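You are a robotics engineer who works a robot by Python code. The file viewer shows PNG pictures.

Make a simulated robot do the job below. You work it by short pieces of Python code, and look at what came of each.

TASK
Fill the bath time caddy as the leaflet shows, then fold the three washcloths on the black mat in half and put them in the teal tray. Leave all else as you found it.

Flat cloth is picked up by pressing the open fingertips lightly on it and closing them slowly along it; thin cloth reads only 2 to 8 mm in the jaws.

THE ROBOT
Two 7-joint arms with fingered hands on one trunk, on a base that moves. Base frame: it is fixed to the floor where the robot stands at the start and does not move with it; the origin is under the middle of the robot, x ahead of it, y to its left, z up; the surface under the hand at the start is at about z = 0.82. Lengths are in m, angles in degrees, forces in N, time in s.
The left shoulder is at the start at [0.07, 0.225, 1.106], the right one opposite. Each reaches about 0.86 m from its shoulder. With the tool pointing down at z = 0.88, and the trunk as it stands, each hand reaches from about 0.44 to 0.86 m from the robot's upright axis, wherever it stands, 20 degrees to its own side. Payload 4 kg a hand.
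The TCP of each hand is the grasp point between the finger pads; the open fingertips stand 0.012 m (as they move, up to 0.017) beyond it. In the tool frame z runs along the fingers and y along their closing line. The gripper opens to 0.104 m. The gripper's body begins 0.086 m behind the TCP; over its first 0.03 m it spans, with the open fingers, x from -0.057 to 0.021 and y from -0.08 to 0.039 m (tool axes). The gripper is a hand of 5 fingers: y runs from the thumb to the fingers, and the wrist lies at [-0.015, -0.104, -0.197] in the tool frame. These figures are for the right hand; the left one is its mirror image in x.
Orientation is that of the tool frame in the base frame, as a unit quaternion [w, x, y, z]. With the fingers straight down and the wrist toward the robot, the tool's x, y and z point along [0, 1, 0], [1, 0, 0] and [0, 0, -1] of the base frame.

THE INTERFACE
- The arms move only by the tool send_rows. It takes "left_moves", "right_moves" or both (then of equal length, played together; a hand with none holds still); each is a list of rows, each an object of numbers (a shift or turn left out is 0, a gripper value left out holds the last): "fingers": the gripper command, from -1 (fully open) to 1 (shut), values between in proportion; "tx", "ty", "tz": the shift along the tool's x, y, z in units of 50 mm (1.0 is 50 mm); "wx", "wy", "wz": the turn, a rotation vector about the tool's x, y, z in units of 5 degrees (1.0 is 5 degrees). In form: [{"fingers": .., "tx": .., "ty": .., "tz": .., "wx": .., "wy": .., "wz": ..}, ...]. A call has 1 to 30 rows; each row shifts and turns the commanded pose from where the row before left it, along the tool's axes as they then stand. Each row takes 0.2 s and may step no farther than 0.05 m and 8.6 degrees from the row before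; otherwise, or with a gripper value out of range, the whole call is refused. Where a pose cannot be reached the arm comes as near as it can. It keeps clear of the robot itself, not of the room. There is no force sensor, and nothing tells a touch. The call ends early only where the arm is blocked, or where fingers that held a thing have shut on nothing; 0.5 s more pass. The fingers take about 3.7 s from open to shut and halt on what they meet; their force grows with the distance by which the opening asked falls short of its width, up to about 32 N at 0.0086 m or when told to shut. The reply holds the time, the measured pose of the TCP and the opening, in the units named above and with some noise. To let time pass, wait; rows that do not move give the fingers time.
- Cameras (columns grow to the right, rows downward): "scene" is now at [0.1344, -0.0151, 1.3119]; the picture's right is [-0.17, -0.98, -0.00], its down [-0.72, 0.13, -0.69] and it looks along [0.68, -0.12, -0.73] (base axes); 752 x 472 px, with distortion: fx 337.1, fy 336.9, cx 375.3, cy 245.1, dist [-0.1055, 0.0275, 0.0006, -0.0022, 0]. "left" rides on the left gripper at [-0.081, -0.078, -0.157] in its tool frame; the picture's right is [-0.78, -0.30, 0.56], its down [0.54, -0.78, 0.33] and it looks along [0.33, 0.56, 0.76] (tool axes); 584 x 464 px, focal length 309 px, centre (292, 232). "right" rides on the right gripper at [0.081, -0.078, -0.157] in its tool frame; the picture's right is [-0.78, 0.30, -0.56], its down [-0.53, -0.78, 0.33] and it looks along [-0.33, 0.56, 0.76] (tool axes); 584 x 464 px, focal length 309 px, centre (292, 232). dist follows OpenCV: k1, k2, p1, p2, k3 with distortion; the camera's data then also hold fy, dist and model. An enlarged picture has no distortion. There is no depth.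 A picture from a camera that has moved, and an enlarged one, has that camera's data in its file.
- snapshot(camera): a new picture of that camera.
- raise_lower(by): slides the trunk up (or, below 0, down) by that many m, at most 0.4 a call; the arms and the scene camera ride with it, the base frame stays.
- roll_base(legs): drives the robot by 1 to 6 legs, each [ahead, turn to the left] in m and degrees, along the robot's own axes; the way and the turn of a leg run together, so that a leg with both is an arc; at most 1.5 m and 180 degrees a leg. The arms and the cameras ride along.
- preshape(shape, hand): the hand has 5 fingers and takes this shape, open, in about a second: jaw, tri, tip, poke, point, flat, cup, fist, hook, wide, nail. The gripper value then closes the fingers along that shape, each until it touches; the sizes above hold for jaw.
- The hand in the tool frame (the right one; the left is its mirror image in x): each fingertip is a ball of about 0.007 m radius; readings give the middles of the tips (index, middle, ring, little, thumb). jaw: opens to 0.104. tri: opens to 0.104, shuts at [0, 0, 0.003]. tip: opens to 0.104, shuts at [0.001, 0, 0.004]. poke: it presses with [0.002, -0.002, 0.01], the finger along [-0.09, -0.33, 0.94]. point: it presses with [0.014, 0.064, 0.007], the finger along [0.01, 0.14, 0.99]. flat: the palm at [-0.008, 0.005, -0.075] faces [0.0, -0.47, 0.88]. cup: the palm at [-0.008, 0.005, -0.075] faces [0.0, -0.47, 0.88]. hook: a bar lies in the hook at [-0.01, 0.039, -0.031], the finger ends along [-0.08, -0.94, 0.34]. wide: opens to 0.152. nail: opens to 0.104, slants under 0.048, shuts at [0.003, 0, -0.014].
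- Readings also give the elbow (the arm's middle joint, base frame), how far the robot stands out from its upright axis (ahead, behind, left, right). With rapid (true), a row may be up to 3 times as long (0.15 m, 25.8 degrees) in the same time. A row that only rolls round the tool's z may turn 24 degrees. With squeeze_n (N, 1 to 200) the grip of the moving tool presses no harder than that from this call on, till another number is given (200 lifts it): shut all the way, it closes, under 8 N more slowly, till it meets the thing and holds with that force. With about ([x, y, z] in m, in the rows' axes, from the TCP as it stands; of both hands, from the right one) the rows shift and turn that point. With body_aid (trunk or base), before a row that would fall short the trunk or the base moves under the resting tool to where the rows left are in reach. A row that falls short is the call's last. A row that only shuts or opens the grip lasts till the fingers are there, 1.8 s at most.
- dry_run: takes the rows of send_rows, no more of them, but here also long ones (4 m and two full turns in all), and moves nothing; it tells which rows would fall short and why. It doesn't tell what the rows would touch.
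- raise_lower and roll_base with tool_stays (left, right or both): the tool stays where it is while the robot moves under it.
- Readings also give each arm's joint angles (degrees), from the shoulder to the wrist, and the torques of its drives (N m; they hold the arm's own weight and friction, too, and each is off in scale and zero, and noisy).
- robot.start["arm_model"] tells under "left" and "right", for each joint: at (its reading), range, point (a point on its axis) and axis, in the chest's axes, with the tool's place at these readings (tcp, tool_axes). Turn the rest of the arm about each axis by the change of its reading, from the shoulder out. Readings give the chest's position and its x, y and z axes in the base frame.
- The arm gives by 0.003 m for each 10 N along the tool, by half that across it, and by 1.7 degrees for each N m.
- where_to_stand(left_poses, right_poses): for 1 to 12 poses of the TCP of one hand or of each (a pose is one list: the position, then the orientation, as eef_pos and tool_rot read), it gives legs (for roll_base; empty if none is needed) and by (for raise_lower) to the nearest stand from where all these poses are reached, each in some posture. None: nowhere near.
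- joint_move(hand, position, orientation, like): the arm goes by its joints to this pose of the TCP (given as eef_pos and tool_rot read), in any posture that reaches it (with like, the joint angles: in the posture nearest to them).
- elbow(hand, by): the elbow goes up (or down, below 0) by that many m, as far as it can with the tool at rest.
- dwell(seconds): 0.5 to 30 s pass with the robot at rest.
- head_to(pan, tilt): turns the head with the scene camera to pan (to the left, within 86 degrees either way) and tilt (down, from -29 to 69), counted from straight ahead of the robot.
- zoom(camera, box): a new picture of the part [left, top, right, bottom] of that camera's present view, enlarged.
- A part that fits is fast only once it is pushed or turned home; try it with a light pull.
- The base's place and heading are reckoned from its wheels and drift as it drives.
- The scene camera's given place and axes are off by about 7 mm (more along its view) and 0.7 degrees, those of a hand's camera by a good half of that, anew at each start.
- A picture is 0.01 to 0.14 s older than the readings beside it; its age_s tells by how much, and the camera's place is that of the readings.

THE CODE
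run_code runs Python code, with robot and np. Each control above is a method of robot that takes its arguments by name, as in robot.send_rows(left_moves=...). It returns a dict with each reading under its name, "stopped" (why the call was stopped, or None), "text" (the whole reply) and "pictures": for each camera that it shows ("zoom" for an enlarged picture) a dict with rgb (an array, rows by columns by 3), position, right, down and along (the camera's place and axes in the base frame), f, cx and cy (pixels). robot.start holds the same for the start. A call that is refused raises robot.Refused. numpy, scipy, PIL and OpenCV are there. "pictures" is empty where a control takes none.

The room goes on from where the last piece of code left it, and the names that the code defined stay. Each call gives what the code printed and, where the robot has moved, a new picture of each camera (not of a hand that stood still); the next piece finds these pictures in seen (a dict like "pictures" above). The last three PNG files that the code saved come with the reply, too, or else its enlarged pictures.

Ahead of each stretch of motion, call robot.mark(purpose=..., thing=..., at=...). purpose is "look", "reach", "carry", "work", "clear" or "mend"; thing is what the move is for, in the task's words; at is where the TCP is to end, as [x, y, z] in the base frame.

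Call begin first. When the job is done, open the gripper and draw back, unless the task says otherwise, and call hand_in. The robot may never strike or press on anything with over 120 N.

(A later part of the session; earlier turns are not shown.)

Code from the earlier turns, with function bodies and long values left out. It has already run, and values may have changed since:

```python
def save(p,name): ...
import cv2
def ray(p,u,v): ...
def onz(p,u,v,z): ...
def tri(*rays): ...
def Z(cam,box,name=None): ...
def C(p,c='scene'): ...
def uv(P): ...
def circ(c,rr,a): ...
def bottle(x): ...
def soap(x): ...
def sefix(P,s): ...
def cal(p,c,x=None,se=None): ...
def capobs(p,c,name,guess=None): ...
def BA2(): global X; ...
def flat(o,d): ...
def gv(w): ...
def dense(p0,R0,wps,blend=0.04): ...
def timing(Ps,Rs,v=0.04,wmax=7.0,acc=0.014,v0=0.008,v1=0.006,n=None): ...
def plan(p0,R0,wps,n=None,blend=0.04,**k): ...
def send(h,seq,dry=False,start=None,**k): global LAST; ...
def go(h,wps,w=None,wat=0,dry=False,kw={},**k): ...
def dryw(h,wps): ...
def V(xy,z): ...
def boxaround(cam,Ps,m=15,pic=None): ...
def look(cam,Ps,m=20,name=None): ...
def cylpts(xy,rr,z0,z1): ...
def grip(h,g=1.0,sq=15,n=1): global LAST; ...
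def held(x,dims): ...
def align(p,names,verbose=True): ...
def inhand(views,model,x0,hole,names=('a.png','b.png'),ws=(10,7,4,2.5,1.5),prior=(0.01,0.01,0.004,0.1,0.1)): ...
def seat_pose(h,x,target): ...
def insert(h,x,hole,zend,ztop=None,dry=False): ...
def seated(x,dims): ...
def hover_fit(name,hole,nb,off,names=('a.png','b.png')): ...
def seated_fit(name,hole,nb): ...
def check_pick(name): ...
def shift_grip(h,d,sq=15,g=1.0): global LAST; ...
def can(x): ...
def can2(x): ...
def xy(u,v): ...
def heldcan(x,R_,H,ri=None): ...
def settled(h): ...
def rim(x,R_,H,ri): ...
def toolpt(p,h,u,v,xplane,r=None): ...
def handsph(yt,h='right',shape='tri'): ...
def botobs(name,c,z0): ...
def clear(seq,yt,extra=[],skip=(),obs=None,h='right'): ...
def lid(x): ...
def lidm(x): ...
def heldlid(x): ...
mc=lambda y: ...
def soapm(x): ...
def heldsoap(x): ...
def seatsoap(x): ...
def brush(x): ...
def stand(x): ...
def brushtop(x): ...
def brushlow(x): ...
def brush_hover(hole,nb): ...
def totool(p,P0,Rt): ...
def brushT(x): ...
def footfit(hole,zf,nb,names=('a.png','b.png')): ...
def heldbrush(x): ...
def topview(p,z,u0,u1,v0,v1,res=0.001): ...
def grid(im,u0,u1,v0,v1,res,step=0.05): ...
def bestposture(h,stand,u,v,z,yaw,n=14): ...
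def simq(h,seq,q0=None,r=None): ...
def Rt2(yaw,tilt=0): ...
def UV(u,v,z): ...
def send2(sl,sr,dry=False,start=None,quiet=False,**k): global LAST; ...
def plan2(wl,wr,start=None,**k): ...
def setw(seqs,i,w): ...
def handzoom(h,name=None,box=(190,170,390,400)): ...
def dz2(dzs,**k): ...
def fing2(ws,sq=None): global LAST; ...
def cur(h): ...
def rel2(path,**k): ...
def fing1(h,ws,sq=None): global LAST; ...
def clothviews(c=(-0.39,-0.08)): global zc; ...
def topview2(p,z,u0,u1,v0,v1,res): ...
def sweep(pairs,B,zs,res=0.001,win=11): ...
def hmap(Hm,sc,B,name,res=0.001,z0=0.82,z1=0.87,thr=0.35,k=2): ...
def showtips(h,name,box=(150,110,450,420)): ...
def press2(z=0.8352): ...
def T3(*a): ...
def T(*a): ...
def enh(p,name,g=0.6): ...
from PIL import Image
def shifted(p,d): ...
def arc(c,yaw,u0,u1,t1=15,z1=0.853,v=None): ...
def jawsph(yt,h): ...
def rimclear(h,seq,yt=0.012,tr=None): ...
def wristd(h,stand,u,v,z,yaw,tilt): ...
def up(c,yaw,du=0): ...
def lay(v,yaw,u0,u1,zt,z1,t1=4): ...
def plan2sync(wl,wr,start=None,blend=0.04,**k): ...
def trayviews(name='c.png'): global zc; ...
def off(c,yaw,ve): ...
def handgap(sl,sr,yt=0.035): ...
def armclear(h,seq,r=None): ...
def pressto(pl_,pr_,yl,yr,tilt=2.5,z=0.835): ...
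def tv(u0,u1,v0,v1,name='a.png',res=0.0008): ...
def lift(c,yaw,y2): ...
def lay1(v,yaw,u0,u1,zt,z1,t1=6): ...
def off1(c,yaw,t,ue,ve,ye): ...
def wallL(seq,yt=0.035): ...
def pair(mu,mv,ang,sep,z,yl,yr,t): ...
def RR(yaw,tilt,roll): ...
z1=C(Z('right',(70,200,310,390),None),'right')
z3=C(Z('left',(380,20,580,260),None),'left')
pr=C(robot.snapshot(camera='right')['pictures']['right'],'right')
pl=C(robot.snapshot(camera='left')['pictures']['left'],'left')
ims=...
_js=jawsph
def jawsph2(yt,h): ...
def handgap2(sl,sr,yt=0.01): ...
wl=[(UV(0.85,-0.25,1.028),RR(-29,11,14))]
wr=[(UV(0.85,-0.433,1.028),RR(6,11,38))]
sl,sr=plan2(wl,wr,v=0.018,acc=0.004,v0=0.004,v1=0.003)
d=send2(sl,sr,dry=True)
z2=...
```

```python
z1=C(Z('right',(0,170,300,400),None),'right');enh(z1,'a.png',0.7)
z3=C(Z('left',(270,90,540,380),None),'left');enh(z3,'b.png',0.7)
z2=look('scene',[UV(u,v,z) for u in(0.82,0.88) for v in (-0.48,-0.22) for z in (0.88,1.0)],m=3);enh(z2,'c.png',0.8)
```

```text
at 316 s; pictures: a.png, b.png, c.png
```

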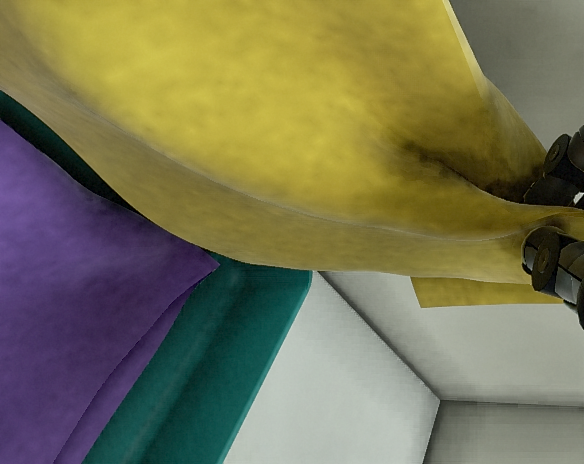

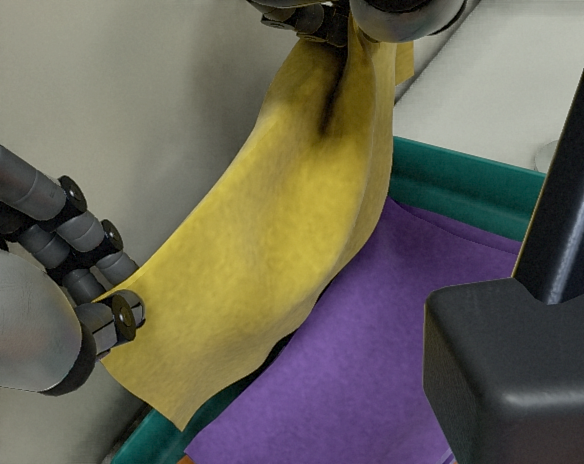

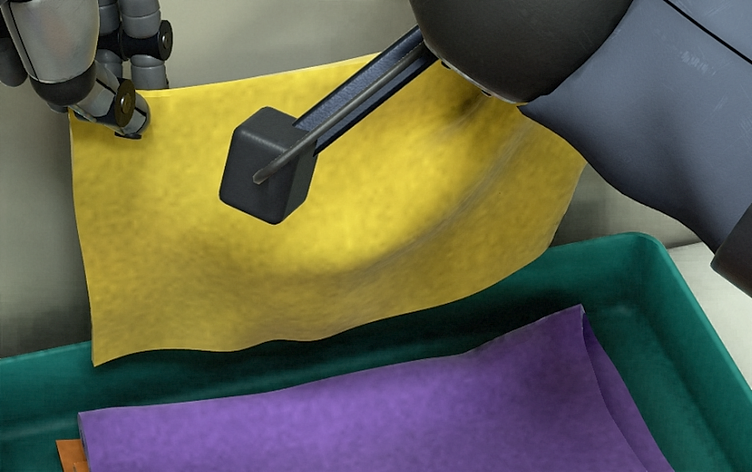

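```python
def curve(pa,A,pb,B):
    B=np.array(B,float);t=np.linspace(0,len(B)-1,300);Bd=np.array([np.interp(t,np.arange(len(B)),B[:,j]) for j in range(2)]).T
    rb=[ray(pb,*q) for q in Bd];out=[]
    for q in A:
        ra=ray(pa,*q);res=[tri(ra,r) for r in rb];i=int(np.argmin([r[1][0] for r in res]));X=res[i][0];out.append(X)
        print(q,np.round(Bd[i]),np.round([*uv(X),X[2]],3),round(res[i][1][0],4))
    print('len',np.round(np.cumsum(np.linalg.norm(np.diff(out,axis=0),axis=1)),3))
A=[(94,366),(150,349),(220,350),(270,340),(310,339),(360,324),(420,311),(470,295),(510,274),(535,259),(551,244),(565,205),(583,168)]
curve(z2,A,z3,[(183,431),(205,403),(235,383),(262,365),(278,340),(303,323),(322,292),(345,268),(372,236),(386,200),(392,160),(395,100),(396,45)])
curve(z2,A[4:],z1,[(0,90),(45,124),(80,160),(120,197),(160,226),(210,252),(250,264),(310,270),(370,272),(420,277),(520,284)])
T((z1,(421,307)),(z3,(415,75)))
```

```text
(94, 366) [183. 431.] [ 0.859 -0.235  0.889] 0.0006
(150, 349) [209. 401.] [ 0.855 -0.259  0.898] 0.0001
(220, 350) [250. 373.] [ 0.845 -0.287  0.899] 0.0001
(270, 340) [275. 345.] [ 0.843 -0.308  0.9  ] 0.0001
(310, 339) [296. 327.] [ 0.84  -0.325  0.9  ] 0.0001
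(360, 324) [319. 298.] [ 0.839 -0.347  0.904] 0.0001
(420, 311) [347. 266.] [ 0.836 -0.372  0.907] 0.0
(470, 295) [371. 238.] [ 0.833 -0.392  0.914] 0.0002
(510, 274) [382. 209.] [ 0.836 -0.411  0.918] 0.0
(535, 259) [387. 191.] [ 0.84  -0.424  0.92 ] 0.0001
(551, 244) [390. 176.] [ 0.843 -0.431  0.924] 0.0001
(565, 205) [393. 148.] [ 0.842 -0.434  0.945] 0.0001
(583, 168) [394. 119.] [ 0.845 -0.44   0.962] 0.0002
len [0.025 0.055 0.077 0.094 0.116 0.142 0.163 0.183 0.196 0.205 0.227 0.244]
(310, 339) [ 0. 90.] [ 0.835 -0.331  0.907] 0.0086
(360, 324) [ 17. 103.] [ 0.837 -0.346  0.906] 0.0001
(420, 311) [ 94. 173.] [ 0.834 -0.371  0.909] 0.0
(470, 295) [155. 223.] [ 0.832 -0.392  0.915] 0.0001
(510, 274) [211. 252.] [ 0.833 -0.409  0.922] 0.0001
(535, 259) [244. 262.] [ 0.837 -0.422  0.923] 0.0
(551, 244) [271. 266.] [ 0.841 -0.43   0.926] 0.0001
(565, 205) [323. 270.] [ 0.84  -0.433  0.947] 0.0001
(583, 168) [375. 272.] [ 0.844 -0.44   0.963] 0.0
len [0.014 0.041 0.062 0.081 0.095 0.104 0.125 0.142]
[ 0.8565 -0.4857  0.9547] [0.0001 0.0001]
at 316 s; pictures: none, as the robot has not moved
```

```python
wl=[(UV(0.80,-0.25,1.035),RR(-24,8,6))];wr=[(UV(0.80,-0.433,1.035),RR(62,4,16))]
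sl,sr=plan2(wl,wr,v=0.03,wmax=8.0,acc=0.012)
d=send2(sl,sr,dry=True);print(len(sl),d,handgap2(sl,sr),rimclear('left',sl),rimclear('right',sr),armclear('left',sl),armclear('right',sr),clear(sr,0.01))
if 'every row' in d and handgap2(sl,sr)[0]>0.007:
    robot.mark(purpose='mend',thing='yellow washcloth',at=[float(x) for x in wr[-1][0]])
    send2(sl,sr)
    z2=look('scene',[UV(u,v,z) for u in(0.72,0.84) for v in (-0.50,-0.20) for z in (0.88,1.04)],m=3);enh(z2,'c.png',0.8)
```

```text
10 every row is in reach (0.033, 0.1107) {} {} ({}, array([0.57, 0.12, 1.23]), array([ 80.,   5., -89.,  74.,  46., -55.,  59.])) ({}, array([ 0.41, -0.59,  1.16]), array([ 51.,  51., -40.,  82.,  84., -63., -53.])) {}
t 318.8 stopped None chest [0.1535, -0.1341, 1.2887] rows 10
  left [ 0.8013 -0.2484  1.0341] err [ 1.5  1.4 -0.9] w 0.0068 q [ 79.   5. -88.  74.  46. -55.  58.] E [0.57 0.12 1.23] tq [17.02, 0.91, 6.29, 0.14, -0.81, 0.12, -0.08]
  right [ 0.7997 -0.4353  1.0337] err [-0.7 -2.2 -1.3] w 0.0072 q [ 50.  51. -40.  82.  84. -64. -53.] E [ 0.41 -0.59  1.16] tq [14.84, 6.12, 6.78, 2.03, 0.0, 0.45, -0.06]
at 319 s; pictures: scene, right, left, c.png
```

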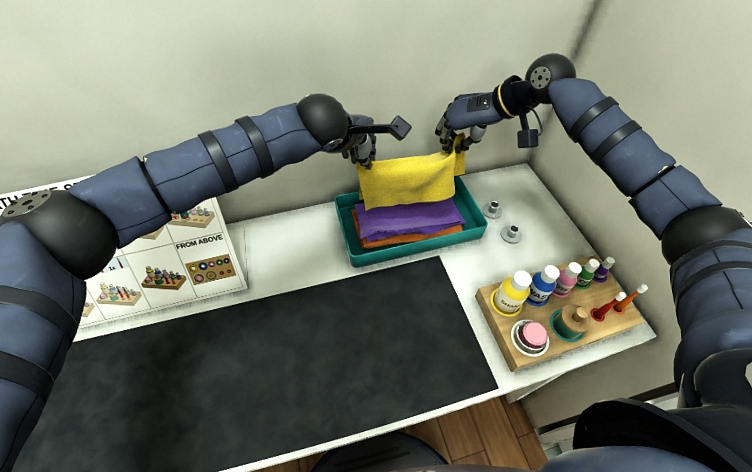

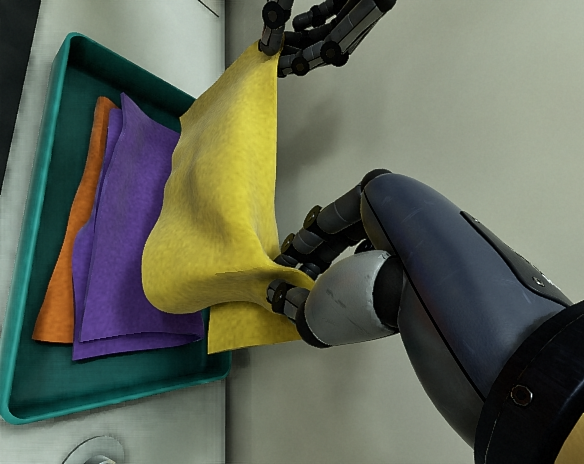

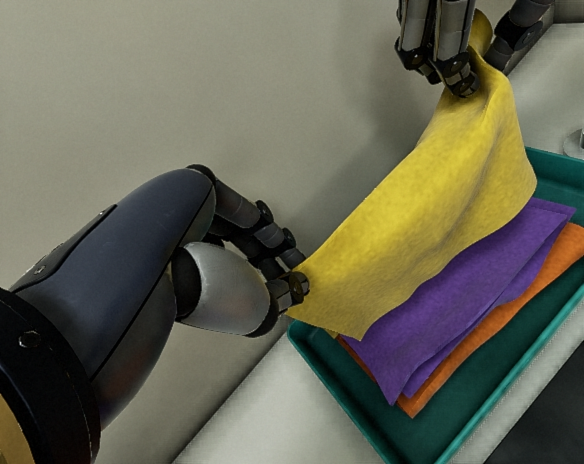

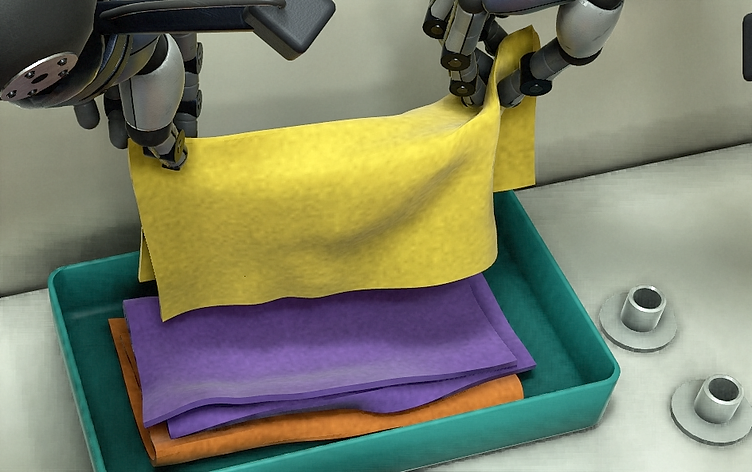

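```python
z1=C(Z('right',(120,220,330,380),None),'right');enh(z1,'a.png',0.6)
z3=C(Z('left',(420,0,584,240),None),'left');enh(z3,'b.png',0.7)
z4=look('scene',[UV(u,v,z) for u in(0.76,0.84) for v in (-0.48,-0.40) for z in (0.90,1.06)],m=2);enh(z4,'c.png',0.8)
for n,p in(('scene',z4),('right',z1),('left',z3)): print(n,np.round([*uv(p['position']),p['position'][2]],3))
pl=C(robot.snapshot(camera='left')['pictures']['left'],'left');pr=C(robot.snapshot(camera='right')['pictures']['right'],'right')
print('near left');T((pl,(362,341)),(z2,(162,321)));print('far left');T((pl,(331,338)),(z2,(139,283)));print('far right');T((pr,(208,353)),(z2,(535,186)))
```

```text
scene [ 0.306 -0.132  1.475]
right [ 0.654 -0.455  1.161]
left [ 0.679 -0.264  1.187]
near left
[ 0.8026 -0.2409  0.8984] [0.0016 0.0016]
far left
[ 0.8107 -0.2276  0.9291] [0.0008 0.0008]
far right
[ 0.8045 -0.4752  0.9495] [0.0008 0.0008]
at 320 s; pictures: a.png, b.png, c.png
```

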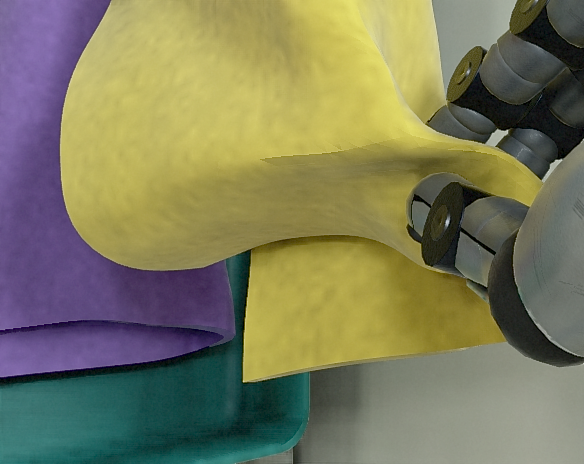

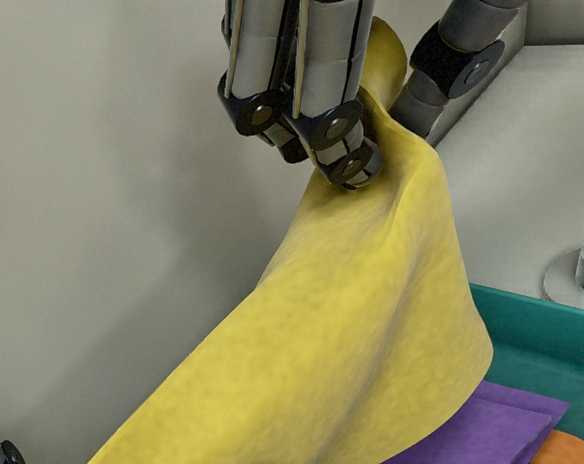

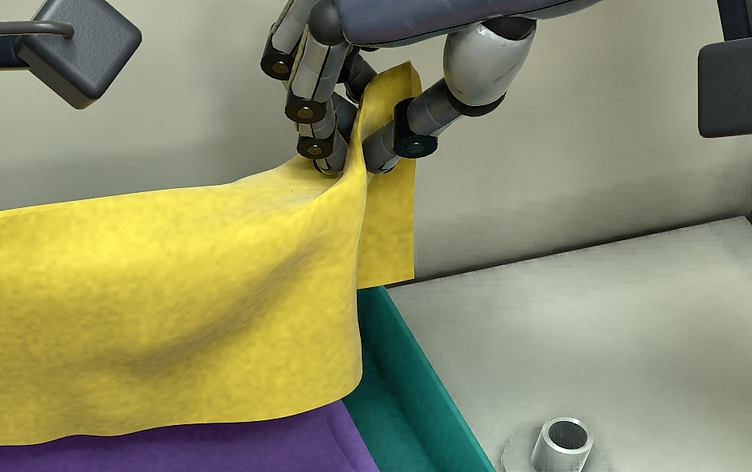

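```python
wl=[(UV(0.80,-0.25,1.035),RR(-24,8,8))];wr=[(UV(0.80,-0.433,1.035),RR(52,2,58))]
sl,sr=plan2(wl,wr,v=0.03,wmax=8.0,acc=0.014)
d=send2(sl,sr,dry=True);print(len(sl),d,handgap2(sl,sr),rimclear('left',sl),rimclear('right',sr),armclear('left',sl),armclear('right',sr),clear(sr,0.01))
if 'every row' in d and handgap2(sl,sr)[0]>0.007:
    send2(sl,sr)
    z2=look('scene',[UV(u,v,z) for u in(0.72,0.84) for v in (-0.50,-0.20) for z in (0.88,1.04)],m=3);enh(z2,'c.png',0.8)
```

```text
8 every row is in reach (0.0915, 0.0915) {} {} ({}, array([0.57, 0.12, 1.22]), array([ 78.,   6., -87.,  74.,  47., -54.,  58.])) ({}, array([ 0.35, -0.59,  1.12]), array([ 30.,  53., -38., 109.,  15., -45., -18.])) {}
t 321.7 stopped None chest [0.1534, -0.134, 1.2887] rows 8
  left [ 0.7993 -0.2496  1.0356] err [-0.6  0.5  0.6] w 0.0067 q [ 78.   6. -87.  74.  47. -54.  58.] E [0.57 0.13 1.22] tq [16.54, 0.72, 6.18, -0.07, -0.81, -0.01, -0.14]
  right [ 0.7991 -0.4313  1.036 ] err [-0.7  1.8  1. ] w 0.007 q [ 30.  53. -38. 110.  15. -46. -18.] E [ 0.35 -0.59  1.12] tq [10.73, 7.67, 7.37, 2.05, -1.19, -0.18, -0.01]
at 322 s; pictures: scene, right, c.png
```

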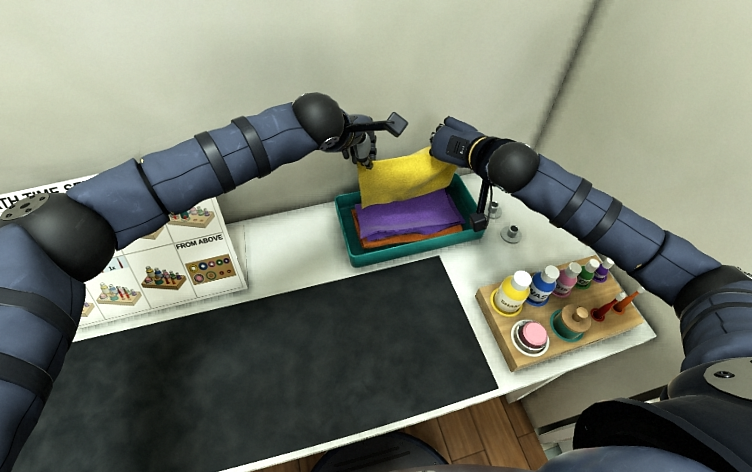

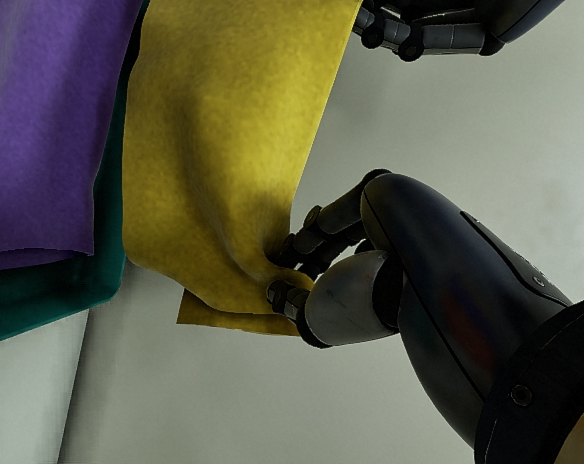

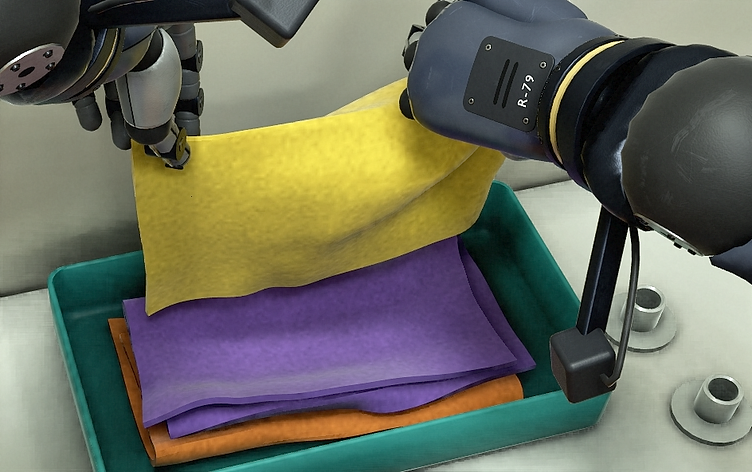

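```python
z1=C(Z('right',(100,215,300,365),None),'right');enh(z1,'a.png',0.6)
z4=look('scene',[UV(u,v,z) for u in(0.77,0.83) for v in (-0.47,-0.38) for z in (0.90,1.0)],m=2);enh(z4,'c.png',0.8)
pl=C(robot.snapshot(camera='left')['pictures']['left'],'left');enh(pl,'b.png',0.7)
print(np.round([*uv(z1['position']),z1['position'][2]],3))
```

```text
[ 0.612 -0.385  1.053]
at 322 s; pictures: a.png, c.png, b.png
```

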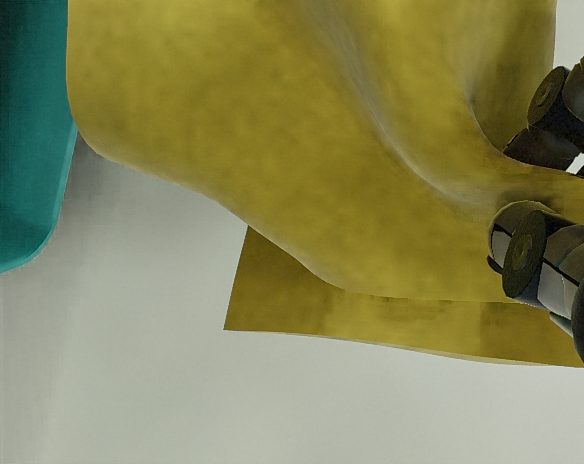

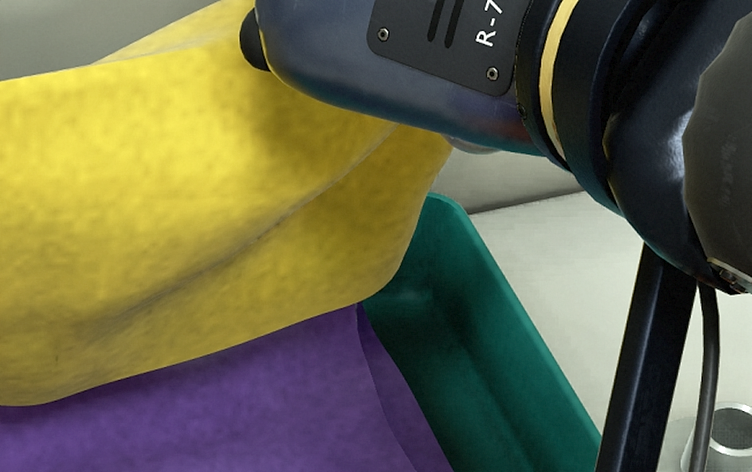

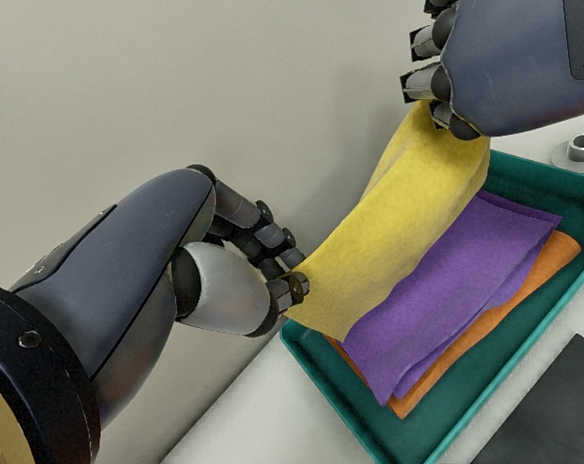

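```python
wl=[(UV(0.795,-0.25,0.99),RR(-24,8,8),0.02),(UV(0.82,-0.25,0.975),RR(-24,9,8),0.02),(UV(0.852,-0.25,0.97),RR(-24,10,8))]
wr=[(UV(0.795,-0.433,0.98),RR(52,2,56),0.02),(UV(0.82,-0.433,0.965),RR(52,2,54),0.02),(UV(0.855,-0.433,0.962),RR(52,2,50))]
sl,sr=plan2sync(wl,wr,v=0.018,acc=0.006,v0=0.005,v1=0.004)
d=send2(sl,sr,dry=True);print(len(sl),d,handgap2(sl,sr),rimclear('left',sl),rimclear('right',sr),armclear('left',sl),armclear('right',sr),clear(sr,0.01))
if 'every row' in d and handgap2(sl,sr)[0]>0.007:
    send2(sl,sr)
    z1=C(Z('right',(70,195,310,385),None),'right');enh(z1,'a.png',0.6)
    z2=look('scene',[UV(u,v,z) for u in(0.76,0.87) for v in (-0.50,-0.20) for z in (0.84,0.98)],m=3);enh(z2,'c.png',0.8)
```

```text
9 every row is in reach (0.0915, 0.0919) {} {} ({}, array([0.56, 0.09, 1.19]), array([ 73.,  -0., -89.,  55.,  47., -40.,  50.])) ({}, array([ 0.39, -0.56,  1.1 ]), array([ 37.,  45., -45.,  88.,  25., -36., -25.])) {}
t 324.7 stopped None chest [0.1535, -0.1343, 1.2874] rows 9
  left [ 0.8518 -0.2509  0.9697] err [-0.3 -0.9 -0.3] w 0.0067 q [ 73.  -0. -89.  55.  47. -40.  51.] E [0.56 0.09 1.19] tq [17.6, 1.72, 4.88, -0.01, -0.92, 0.03, -0.11]
  right [ 0.8556 -0.4337  0.962 ] err [ 0.5 -0.8  0. ] w 0.007 q [ 37.  45. -45.  88.  26. -36. -26.] E [ 0.39 -0.56  1.1 ] tq [13.46, 7.67, 6.78, 1.7, -0.8, 0.14, -0.12]
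at 325 s; pictures: scene, right, left, a.png, c.png
```

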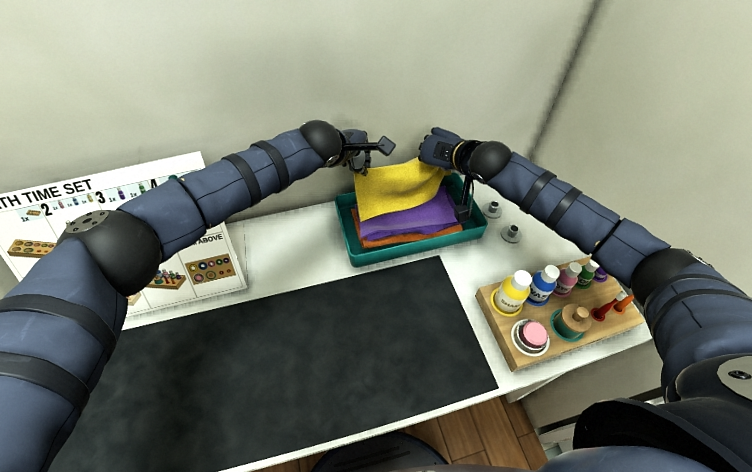

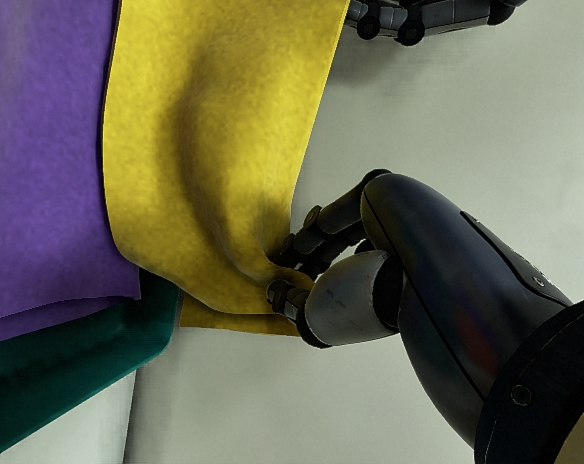

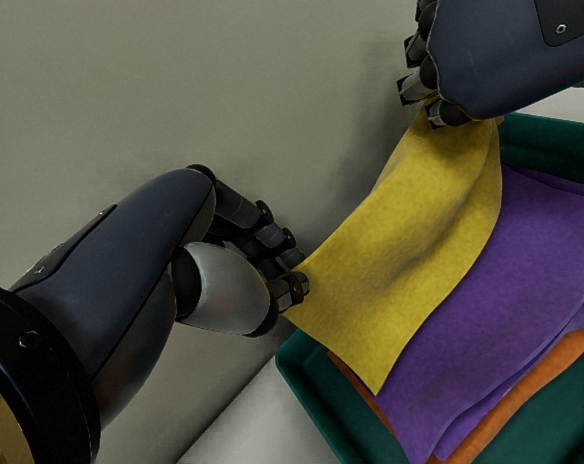

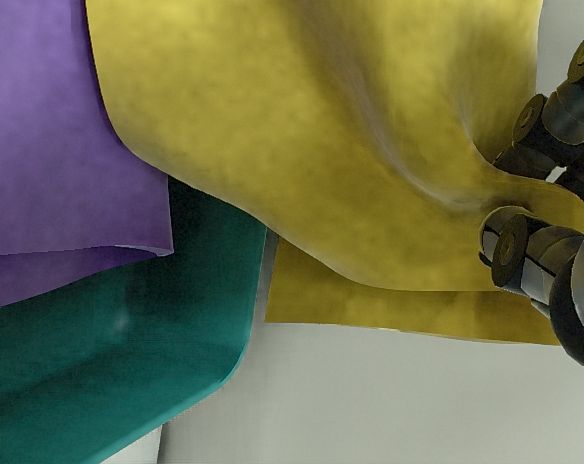

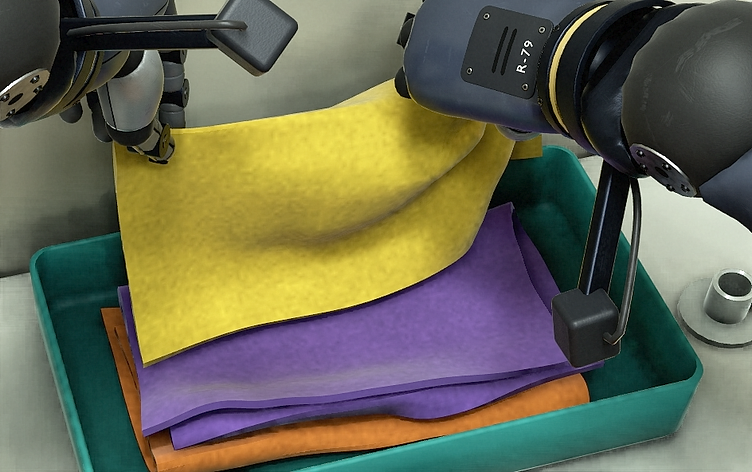

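```python
curve(z2,[(300,314),(380,298),(430,277),(462,258),(478,230),(492,185)],z1,[(87,0),(95,60),(108,115),(130,150),(170,175),(220,198),(260,220),(300,252),(360,285),(420,291)])
wl=[(UV(0.856,-0.232,0.968),RR(-24,10,8),0.01),(UV(0.858,-0.23,0.968),RR(-24,10,8))]
wr=[(UV(0.86,-0.415,0.966),RR(52,2,54),0.01),(UV(0.86,-0.411,0.992),RR(52,2,58))]
sl,sr=plan2(wl,wr,v=0.014,acc=0.008,v0=0.006,v1=0.005)
d=send2(sl,sr,dry=True);print(len(sl),d,handgap2(sl,sr),rimclear('left',sl),rimclear('right',sr))
if 'every row' in d and handgap2(sl,sr)[0]>0.007:
    send2(sl,sr)
    z1=C(Z('right',(70,195,310,385),None),'right');enh(z1,'a.png',0.6)
    z2=look('scene',[UV(u,v,z) for u in(0.76,0.87) for v in (-0.50,-0.20) for z in (0.84,0.98)],m=3);enh(z2,'c.png',0.8)
```

```text
(300, 314) [87.  0.] [ 0.997 -0.391  0.666] 0.0189
(380, 298) [87.  0.] [ 0.873 -0.394  0.799] 0.0073
(430, 277) [89. 18.] [ 0.823 -0.399  0.857] 0.0
(462, 258) [107. 109.] [ 0.831 -0.421  0.859] 0.0001
(478, 230) [153. 165.] [ 0.846 -0.436  0.862] 0.0001
(492, 185) [244. 211.] [ 0.859 -0.447  0.883] 0.0
len [0.182 0.259 0.282 0.303 0.33 ]
5 every row is in reach (0.0823, 0.0823) {'wall': (0.024, 4)} {}
t 327.1 stopped None chest [0.1536, -0.1341, 1.2884] rows 5
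  left [ 0.8587 -0.2294  0.9686] err [0.8 0.5 0.6] w 0.0067 q [ 74.   3. -90.  56.  49. -39.  49.] E [0.56 0.11 1.2 ] tq [17.51, 1.26, 4.88, 0.17, -0.67, 0.04, -0.11]
  right [ 0.8597 -0.4111  0.9912] err [-0.3 -0.1 -0.8] w 0.007 q [ 35.  42. -42.  93.  11. -39. -22.] E [ 0.39 -0.55  1.09] tq [13.55, 6.86, 7.31, 2.92, -1.09, 0.04, -0.06]
at 327 s; pictures: scene, right, left, a.png, c.png
```

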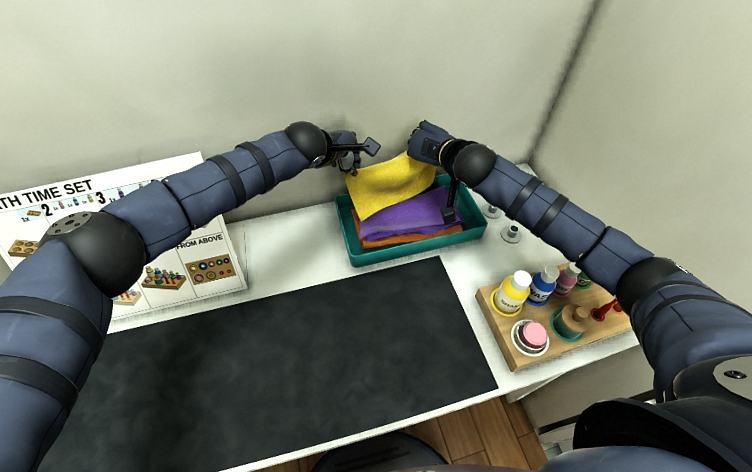

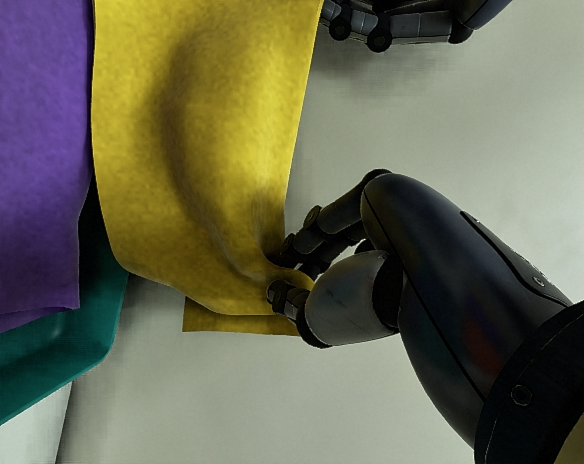

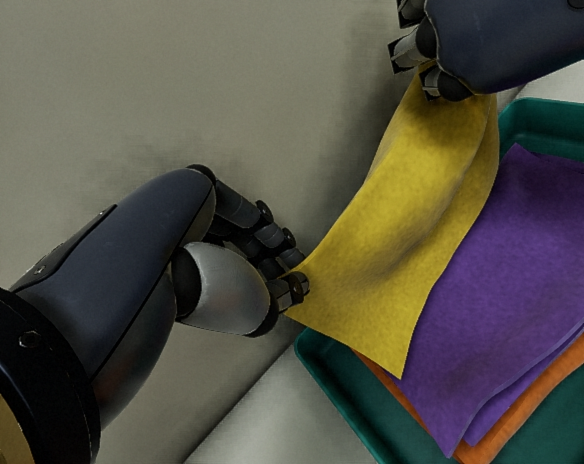

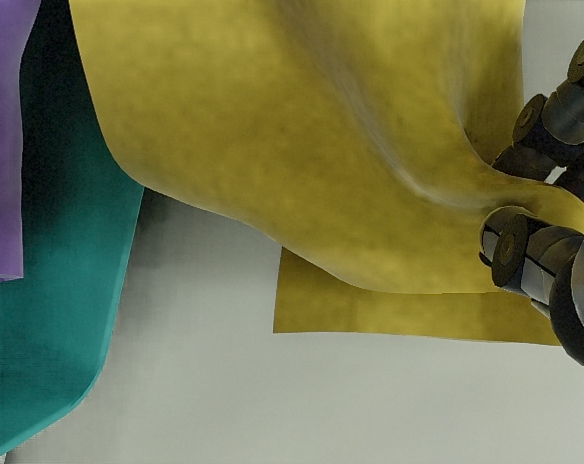

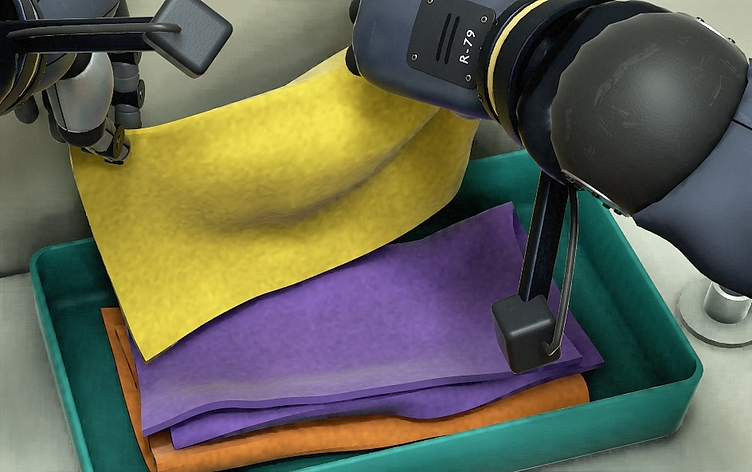

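```python
Rl=RR(-24,8,8);Rr=RR(50,2,55)
wl=[(UV(0.83,-0.235,1.02),Rl,0.03),(UV(0.775,-0.235,1.06),Rl)];wr=[(UV(0.83,-0.418,1.03),Rr,0.03),(UV(0.775,-0.418,1.06),Rr)]
sl,sr=plan2(wl,wr,v=0.04,acc=0.014,v0=0.01,v1=0.03)
sh=[(-0.04,0.012,-0.01),(0.04,-0.018,0.02),(-0.04,0.018,-0.015),(0.04,-0.018,0.02),(-0.04,0.018,-0.015),(0.01,0,0),(0.005,0,-0.005),(0.005,0,-0.01),(0.005,0,-0.015)]
for d_ in sh:
    sl.append([UV(0.775+d_[0],-0.235+d_[1],1.06+d_[2]),Rl,None]);sr.append([UV(0.775+d_[0],-0.418+d_[1],1.06+d_[2]),Rr,None])
d=send2(sl,sr,dry=True);print(len(sl),d,handgap2(sl,sr),rimclear('left',sl),rimclear('right',sr),armclear('left',sl),armclear('right',sr),clear(sr,0.01))
if 'every row' in d:
    send2(sl,sr,rapid=True)
    z1=C(Z('right',(70,195,310,385),None),'right');enh(z1,'a.png',0.6)
    z2=look('scene',[UV(u,v,z) for u in(0.72,0.84) for v in (-0.50,-0.20) for z in (0.88,1.04)],m=3);enh(z2,'c.png',0.8)
```

```text
14 every row is in reach (0.0831, 0.0874) {} {} ({}, array([0.57, 0.15, 1.24]), array([ 82.,  10., -91.,  82.,  48., -54.,  64.])) ({}, array([ 0.35, -0.6 ,  1.12]), array([ 31.,  54., -39., 114.,  16., -52., -15.])) {}
t 330.9 stopped None chest [0.1557, -0.1366, 1.2885] rows 14
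  left [ 0.7816 -0.2368  1.0436] err [ 1.3 -2.  -1.4] w 0.0067 q [ 80.  10. -89.  82.  47. -56.  62.] E [0.57 0.15 1.23] tq [16.28, 1.52, 6.69, 0.57, -0.95, -0.29, -0.07]
  right [ 0.782  -0.4189  1.0445] err [ 1.8 -1.2 -0.5] w 0.007 q [ 30.  53. -38. 115.  15. -53. -15.] E [ 0.35 -0.59  1.12] tq [10.88, 7.44, 6.83, 2.01, -1.15, -0.06, -0.07]
at 332 s; pictures: scene, right, left, a.png, c.png
```

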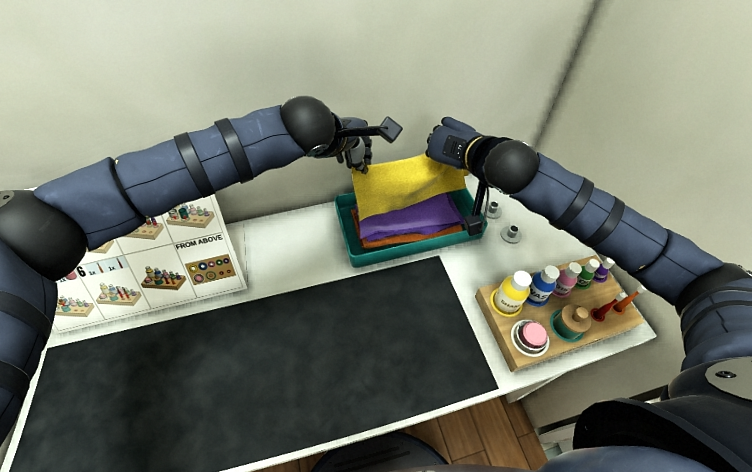

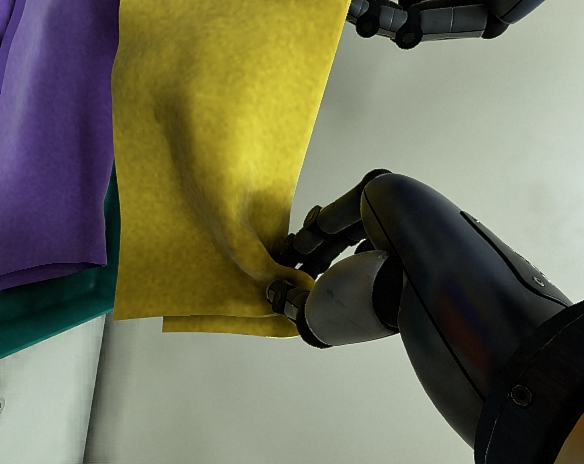

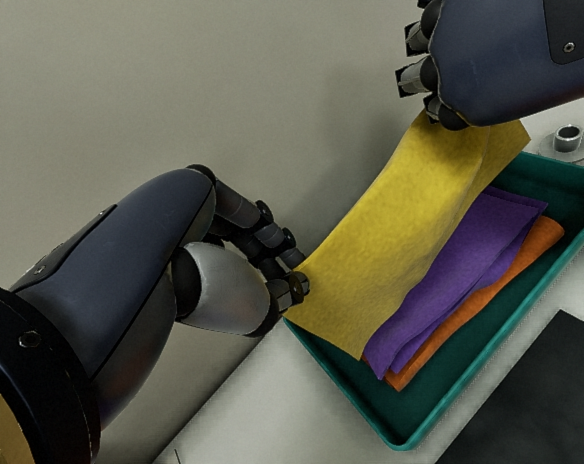

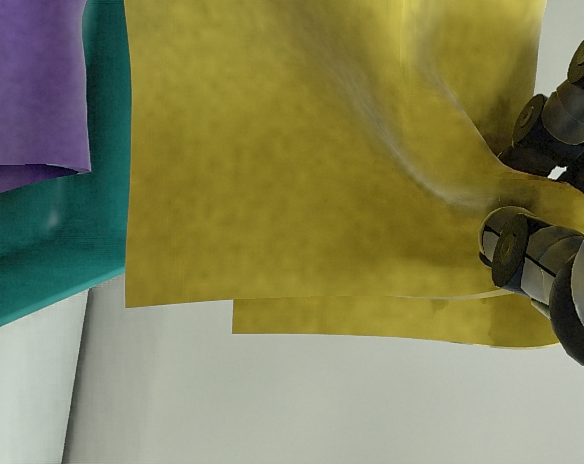

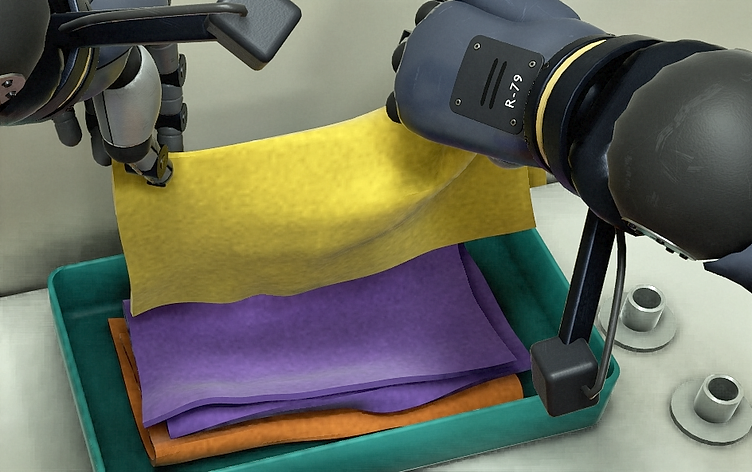

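```python
pl=C(robot.snapshot(camera='left')['pictures']['left'],'left');pr=C(robot.snapshot(camera='right')['pictures']['right'],'right')
print('near right');T((z1,(126,307)),(z2,(536,228)))
print('far right');T((z1,(232,333)),(z2,(548,184)))
print('near left');T((pl,(361,360)),(z2,(133,316)))
save(pl,'b.png');save(pr,'a.png')
z5=look('scene',[UV(u,v,z) for u in(0.76,0.81) for v in (-0.26,-0.19) for z in (0.89,1.05)],m=2);enh(z5,'c.png',0.8)
```

```text
near right
[ 0.769  -0.4613  0.9506] [0.0006 0.0006]
far right
[ 0.7766 -0.465   0.9772] [0.0003 0.0003]
near left
[ 0.7491 -0.2187  0.9659] [0.0067 0.0067]
at 333 s; pictures: b.png, a.png, c.png
```

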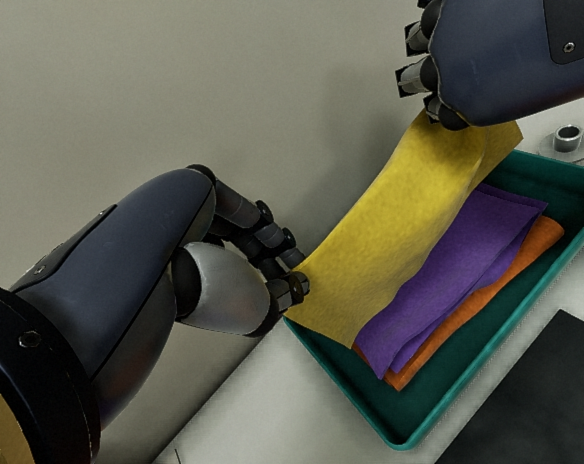

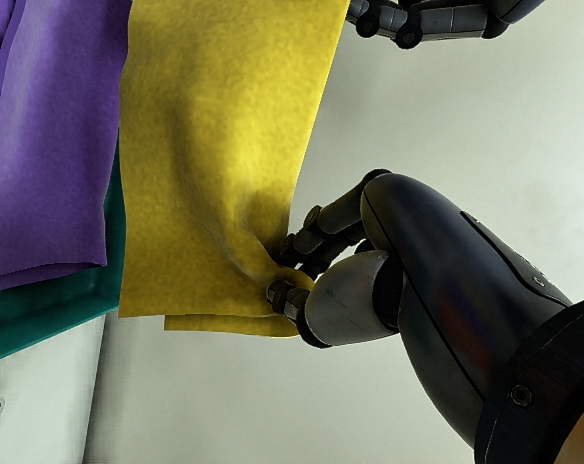

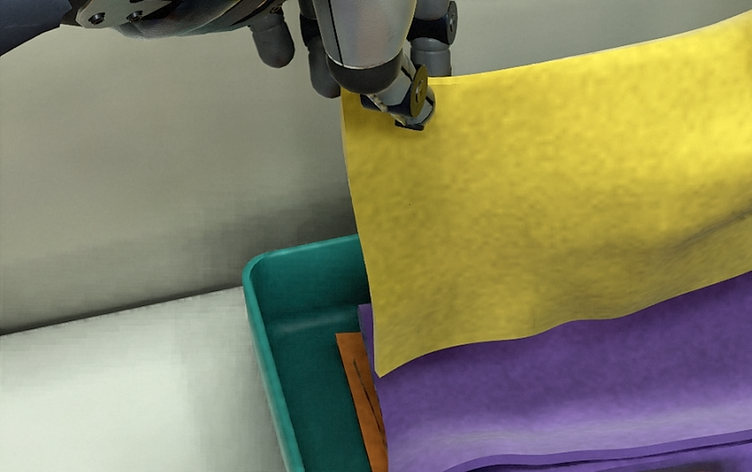

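```python
wl=[(UV(0.860,-0.25,1.022),RR(-26,10,10),0.03),(UV(0.862,-0.25,0.99),RR(-27,10,11),0.015),(UV(0.848,-0.25,0.952),RR(-28,10,12),0.03),(UV(0.81,-0.25,0.908),RR(-28,8,12),0.03),(UV(0.772,-0.25,0.886),RR(-28,6,10))]
wr=[(UV(0.868,-0.428,0.99),RR(44,4,48),0.03),(UV(0.870,-0.428,0.955),RR(42,4,47),0.015),(UV(0.858,-0.429,0.925),RR(36,5,45),0.03),(UV(0.825,-0.431,0.90),RR(30,6,39),0.03),(UV(0.79,-0.432,0.888),RR(24,6,32))]
sl,sr=plan2sync(wl,wr,v=0.016,acc=0.004,v0=0.004,v1=0.004)
d=send2(sl,sr,dry=True);print(len(sl),d,handgap2(sl,sr),rimclear('left',sl,0.022),rimclear('right',sr,0.022),armclear('left',sl),armclear('right',sr),clear(sr,0.01))
print(np.round([np.linalg.norm(a[0]-b[0]) for a,b in zip(sl,sr)],4))
```

```text
19 every row is in reach (0.0445, 0.0445) {'front': (0.029, 18), 'wall': (0.014, 6)} {'wall': (0.028, 7)} ({}, array([0.55, 0.12, 1.15]), array([ 65.,   5., -92.,  67.,  39., -39.,  57.])) ({'yellowcap': (0.035, 18)}, array([ 0.36, -0.52,  1.04]), array([ 22.,  36., -31.,  93.,   7., -53.,   3.])) {}
[0.1818 0.1814 0.181  0.1807 0.1807 0.1809 0.1813 0.1816 0.1814 0.1813 0.1813 0.1812 0.1814 0.1817 0.182  0.1823 0.1825 0.1827 0.1829]
at 333 s; pictures: scene
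```

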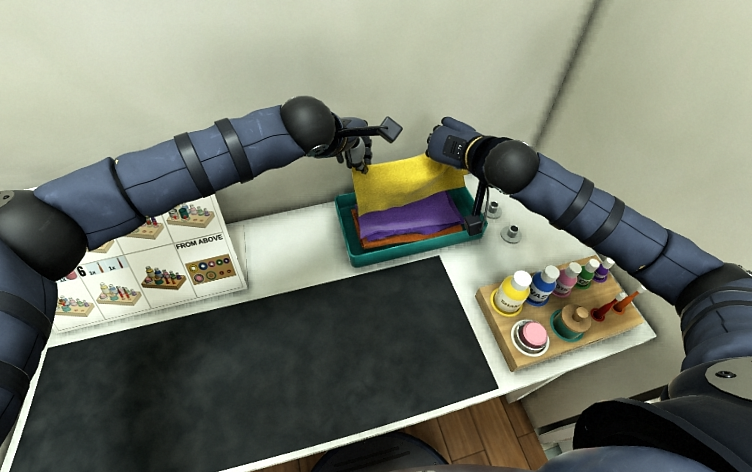

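```python
robot.mark(purpose='carry',thing='yellow washcloth',at=[float(x) for x in wr[-1][0]])
k=int(np.argmin([abs(s[0][2]-0.972) for s in sl]))+1;print(k,np.round([*uv(sl[k-1][0]),sl[k-1][0][2]],3),np.round([*uv(sr[k-1][0]),sr[k-1][0][2]],3))
SL,SR=sl,sr
send2(sl[:k],sr[:k])
z1=C(Z('right',(70,195,310,385),None),'right');enh(z1,'a.png',0.6)
z2=look('scene',[UV(u,v,z) for u in(0.76,0.89) for v in (-0.50,-0.20) for z in (0.84,0.98)],m=3);enh(z2,'c.png',0.8)
```

```text
9 [ 0.857 -0.25   0.976] [ 0.866 -0.428  0.944]
t 335.5 stopped None chest [0.1534, -0.1342, 1.2883] rows 9
  left [ 0.855  -0.2487  0.9777] err [-1.7  1.6  1.3] w 0.0067 q [ 74.   1. -88.  53.  58. -36.  40.] E [0.56 0.1  1.2 ] tq [17.66, 1.29, 5.27, -0.46, -0.58, 0.41, -0.16]
  right [ 0.8639 -0.4264  0.9462] err [-1.5  2.2  2. ] w 0.007 q [ 35.  37. -40.  85.  12. -44. -14.] E [ 0.41 -0.52  1.08] tq [13.76, 6.71, 6.33, 1.8, -1.14, -0.18, -0.1]
at 335 s; pictures: scene, right, left, a.png, c.png
```

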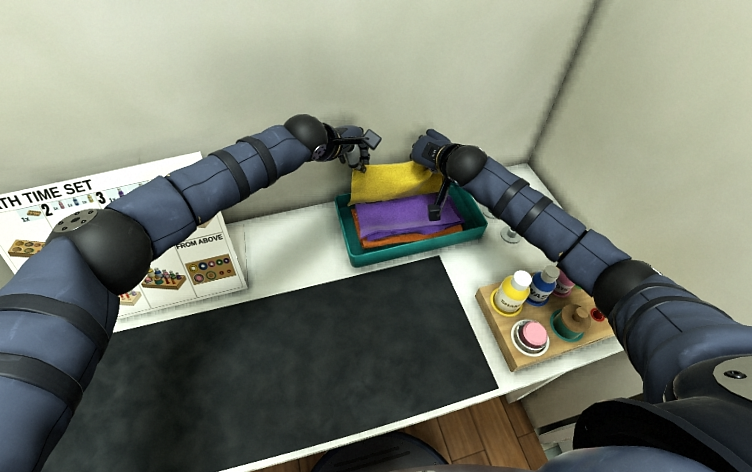

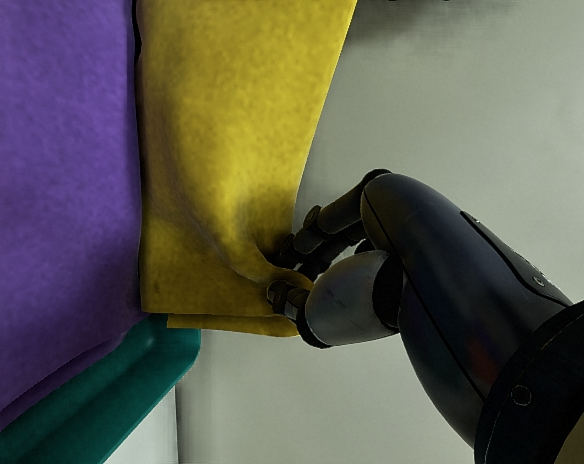

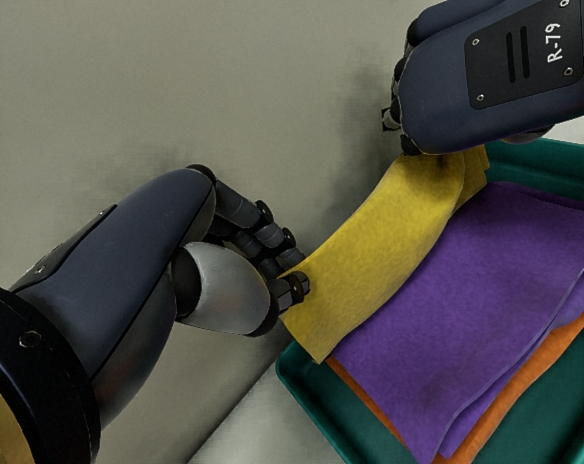

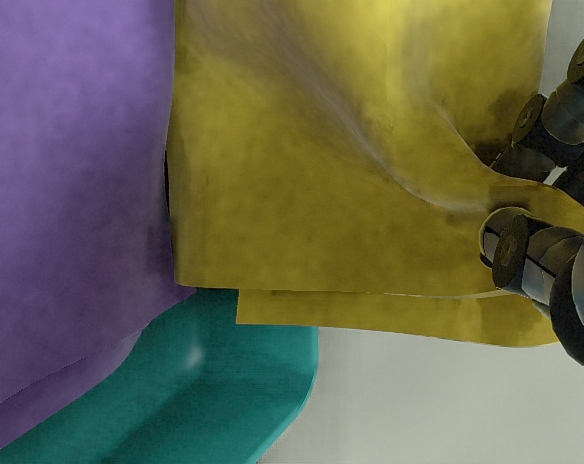

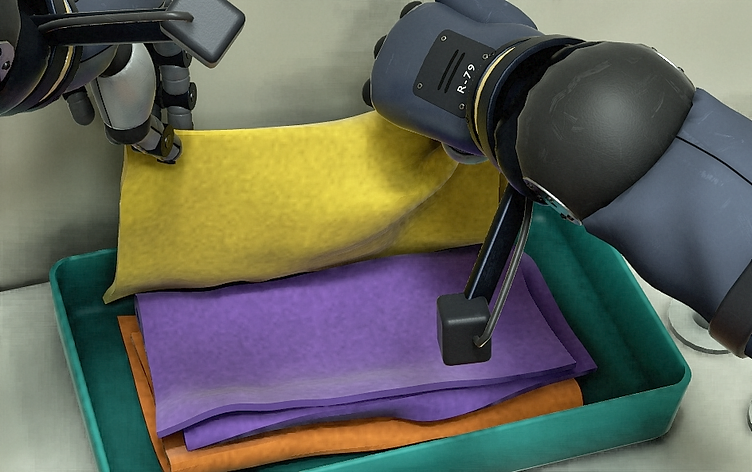

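```python
send2(SL[k:],SR[k:]);trayviews()
```

```text
t 337.9 stopped None chest [0.1535, -0.134, 1.2882] rows 10
  left [ 0.7728 -0.2506  0.8867] err [ 0.7 -0.7  0.7] w 0.0067 q [ 64.   4. -91.  66.  39. -39.  56.] E [0.54 0.12 1.14] tq [14.89, 0.52, 4.62, 0.76, -0.62, -0.44, -0.15]
  right [ 0.7902 -0.4322  0.8875] err [ 0.2 -0.2 -0.5] w 0.0072 q [ 22.  36. -31.  93.   7. -52.   3.] E [ 0.35 -0.52  1.04] tq [12.47, 6.76, 6.63, 3.18, -1.5, -0.09, -0.1]
at 338 s; pictures: scene, right, left, c.png
```

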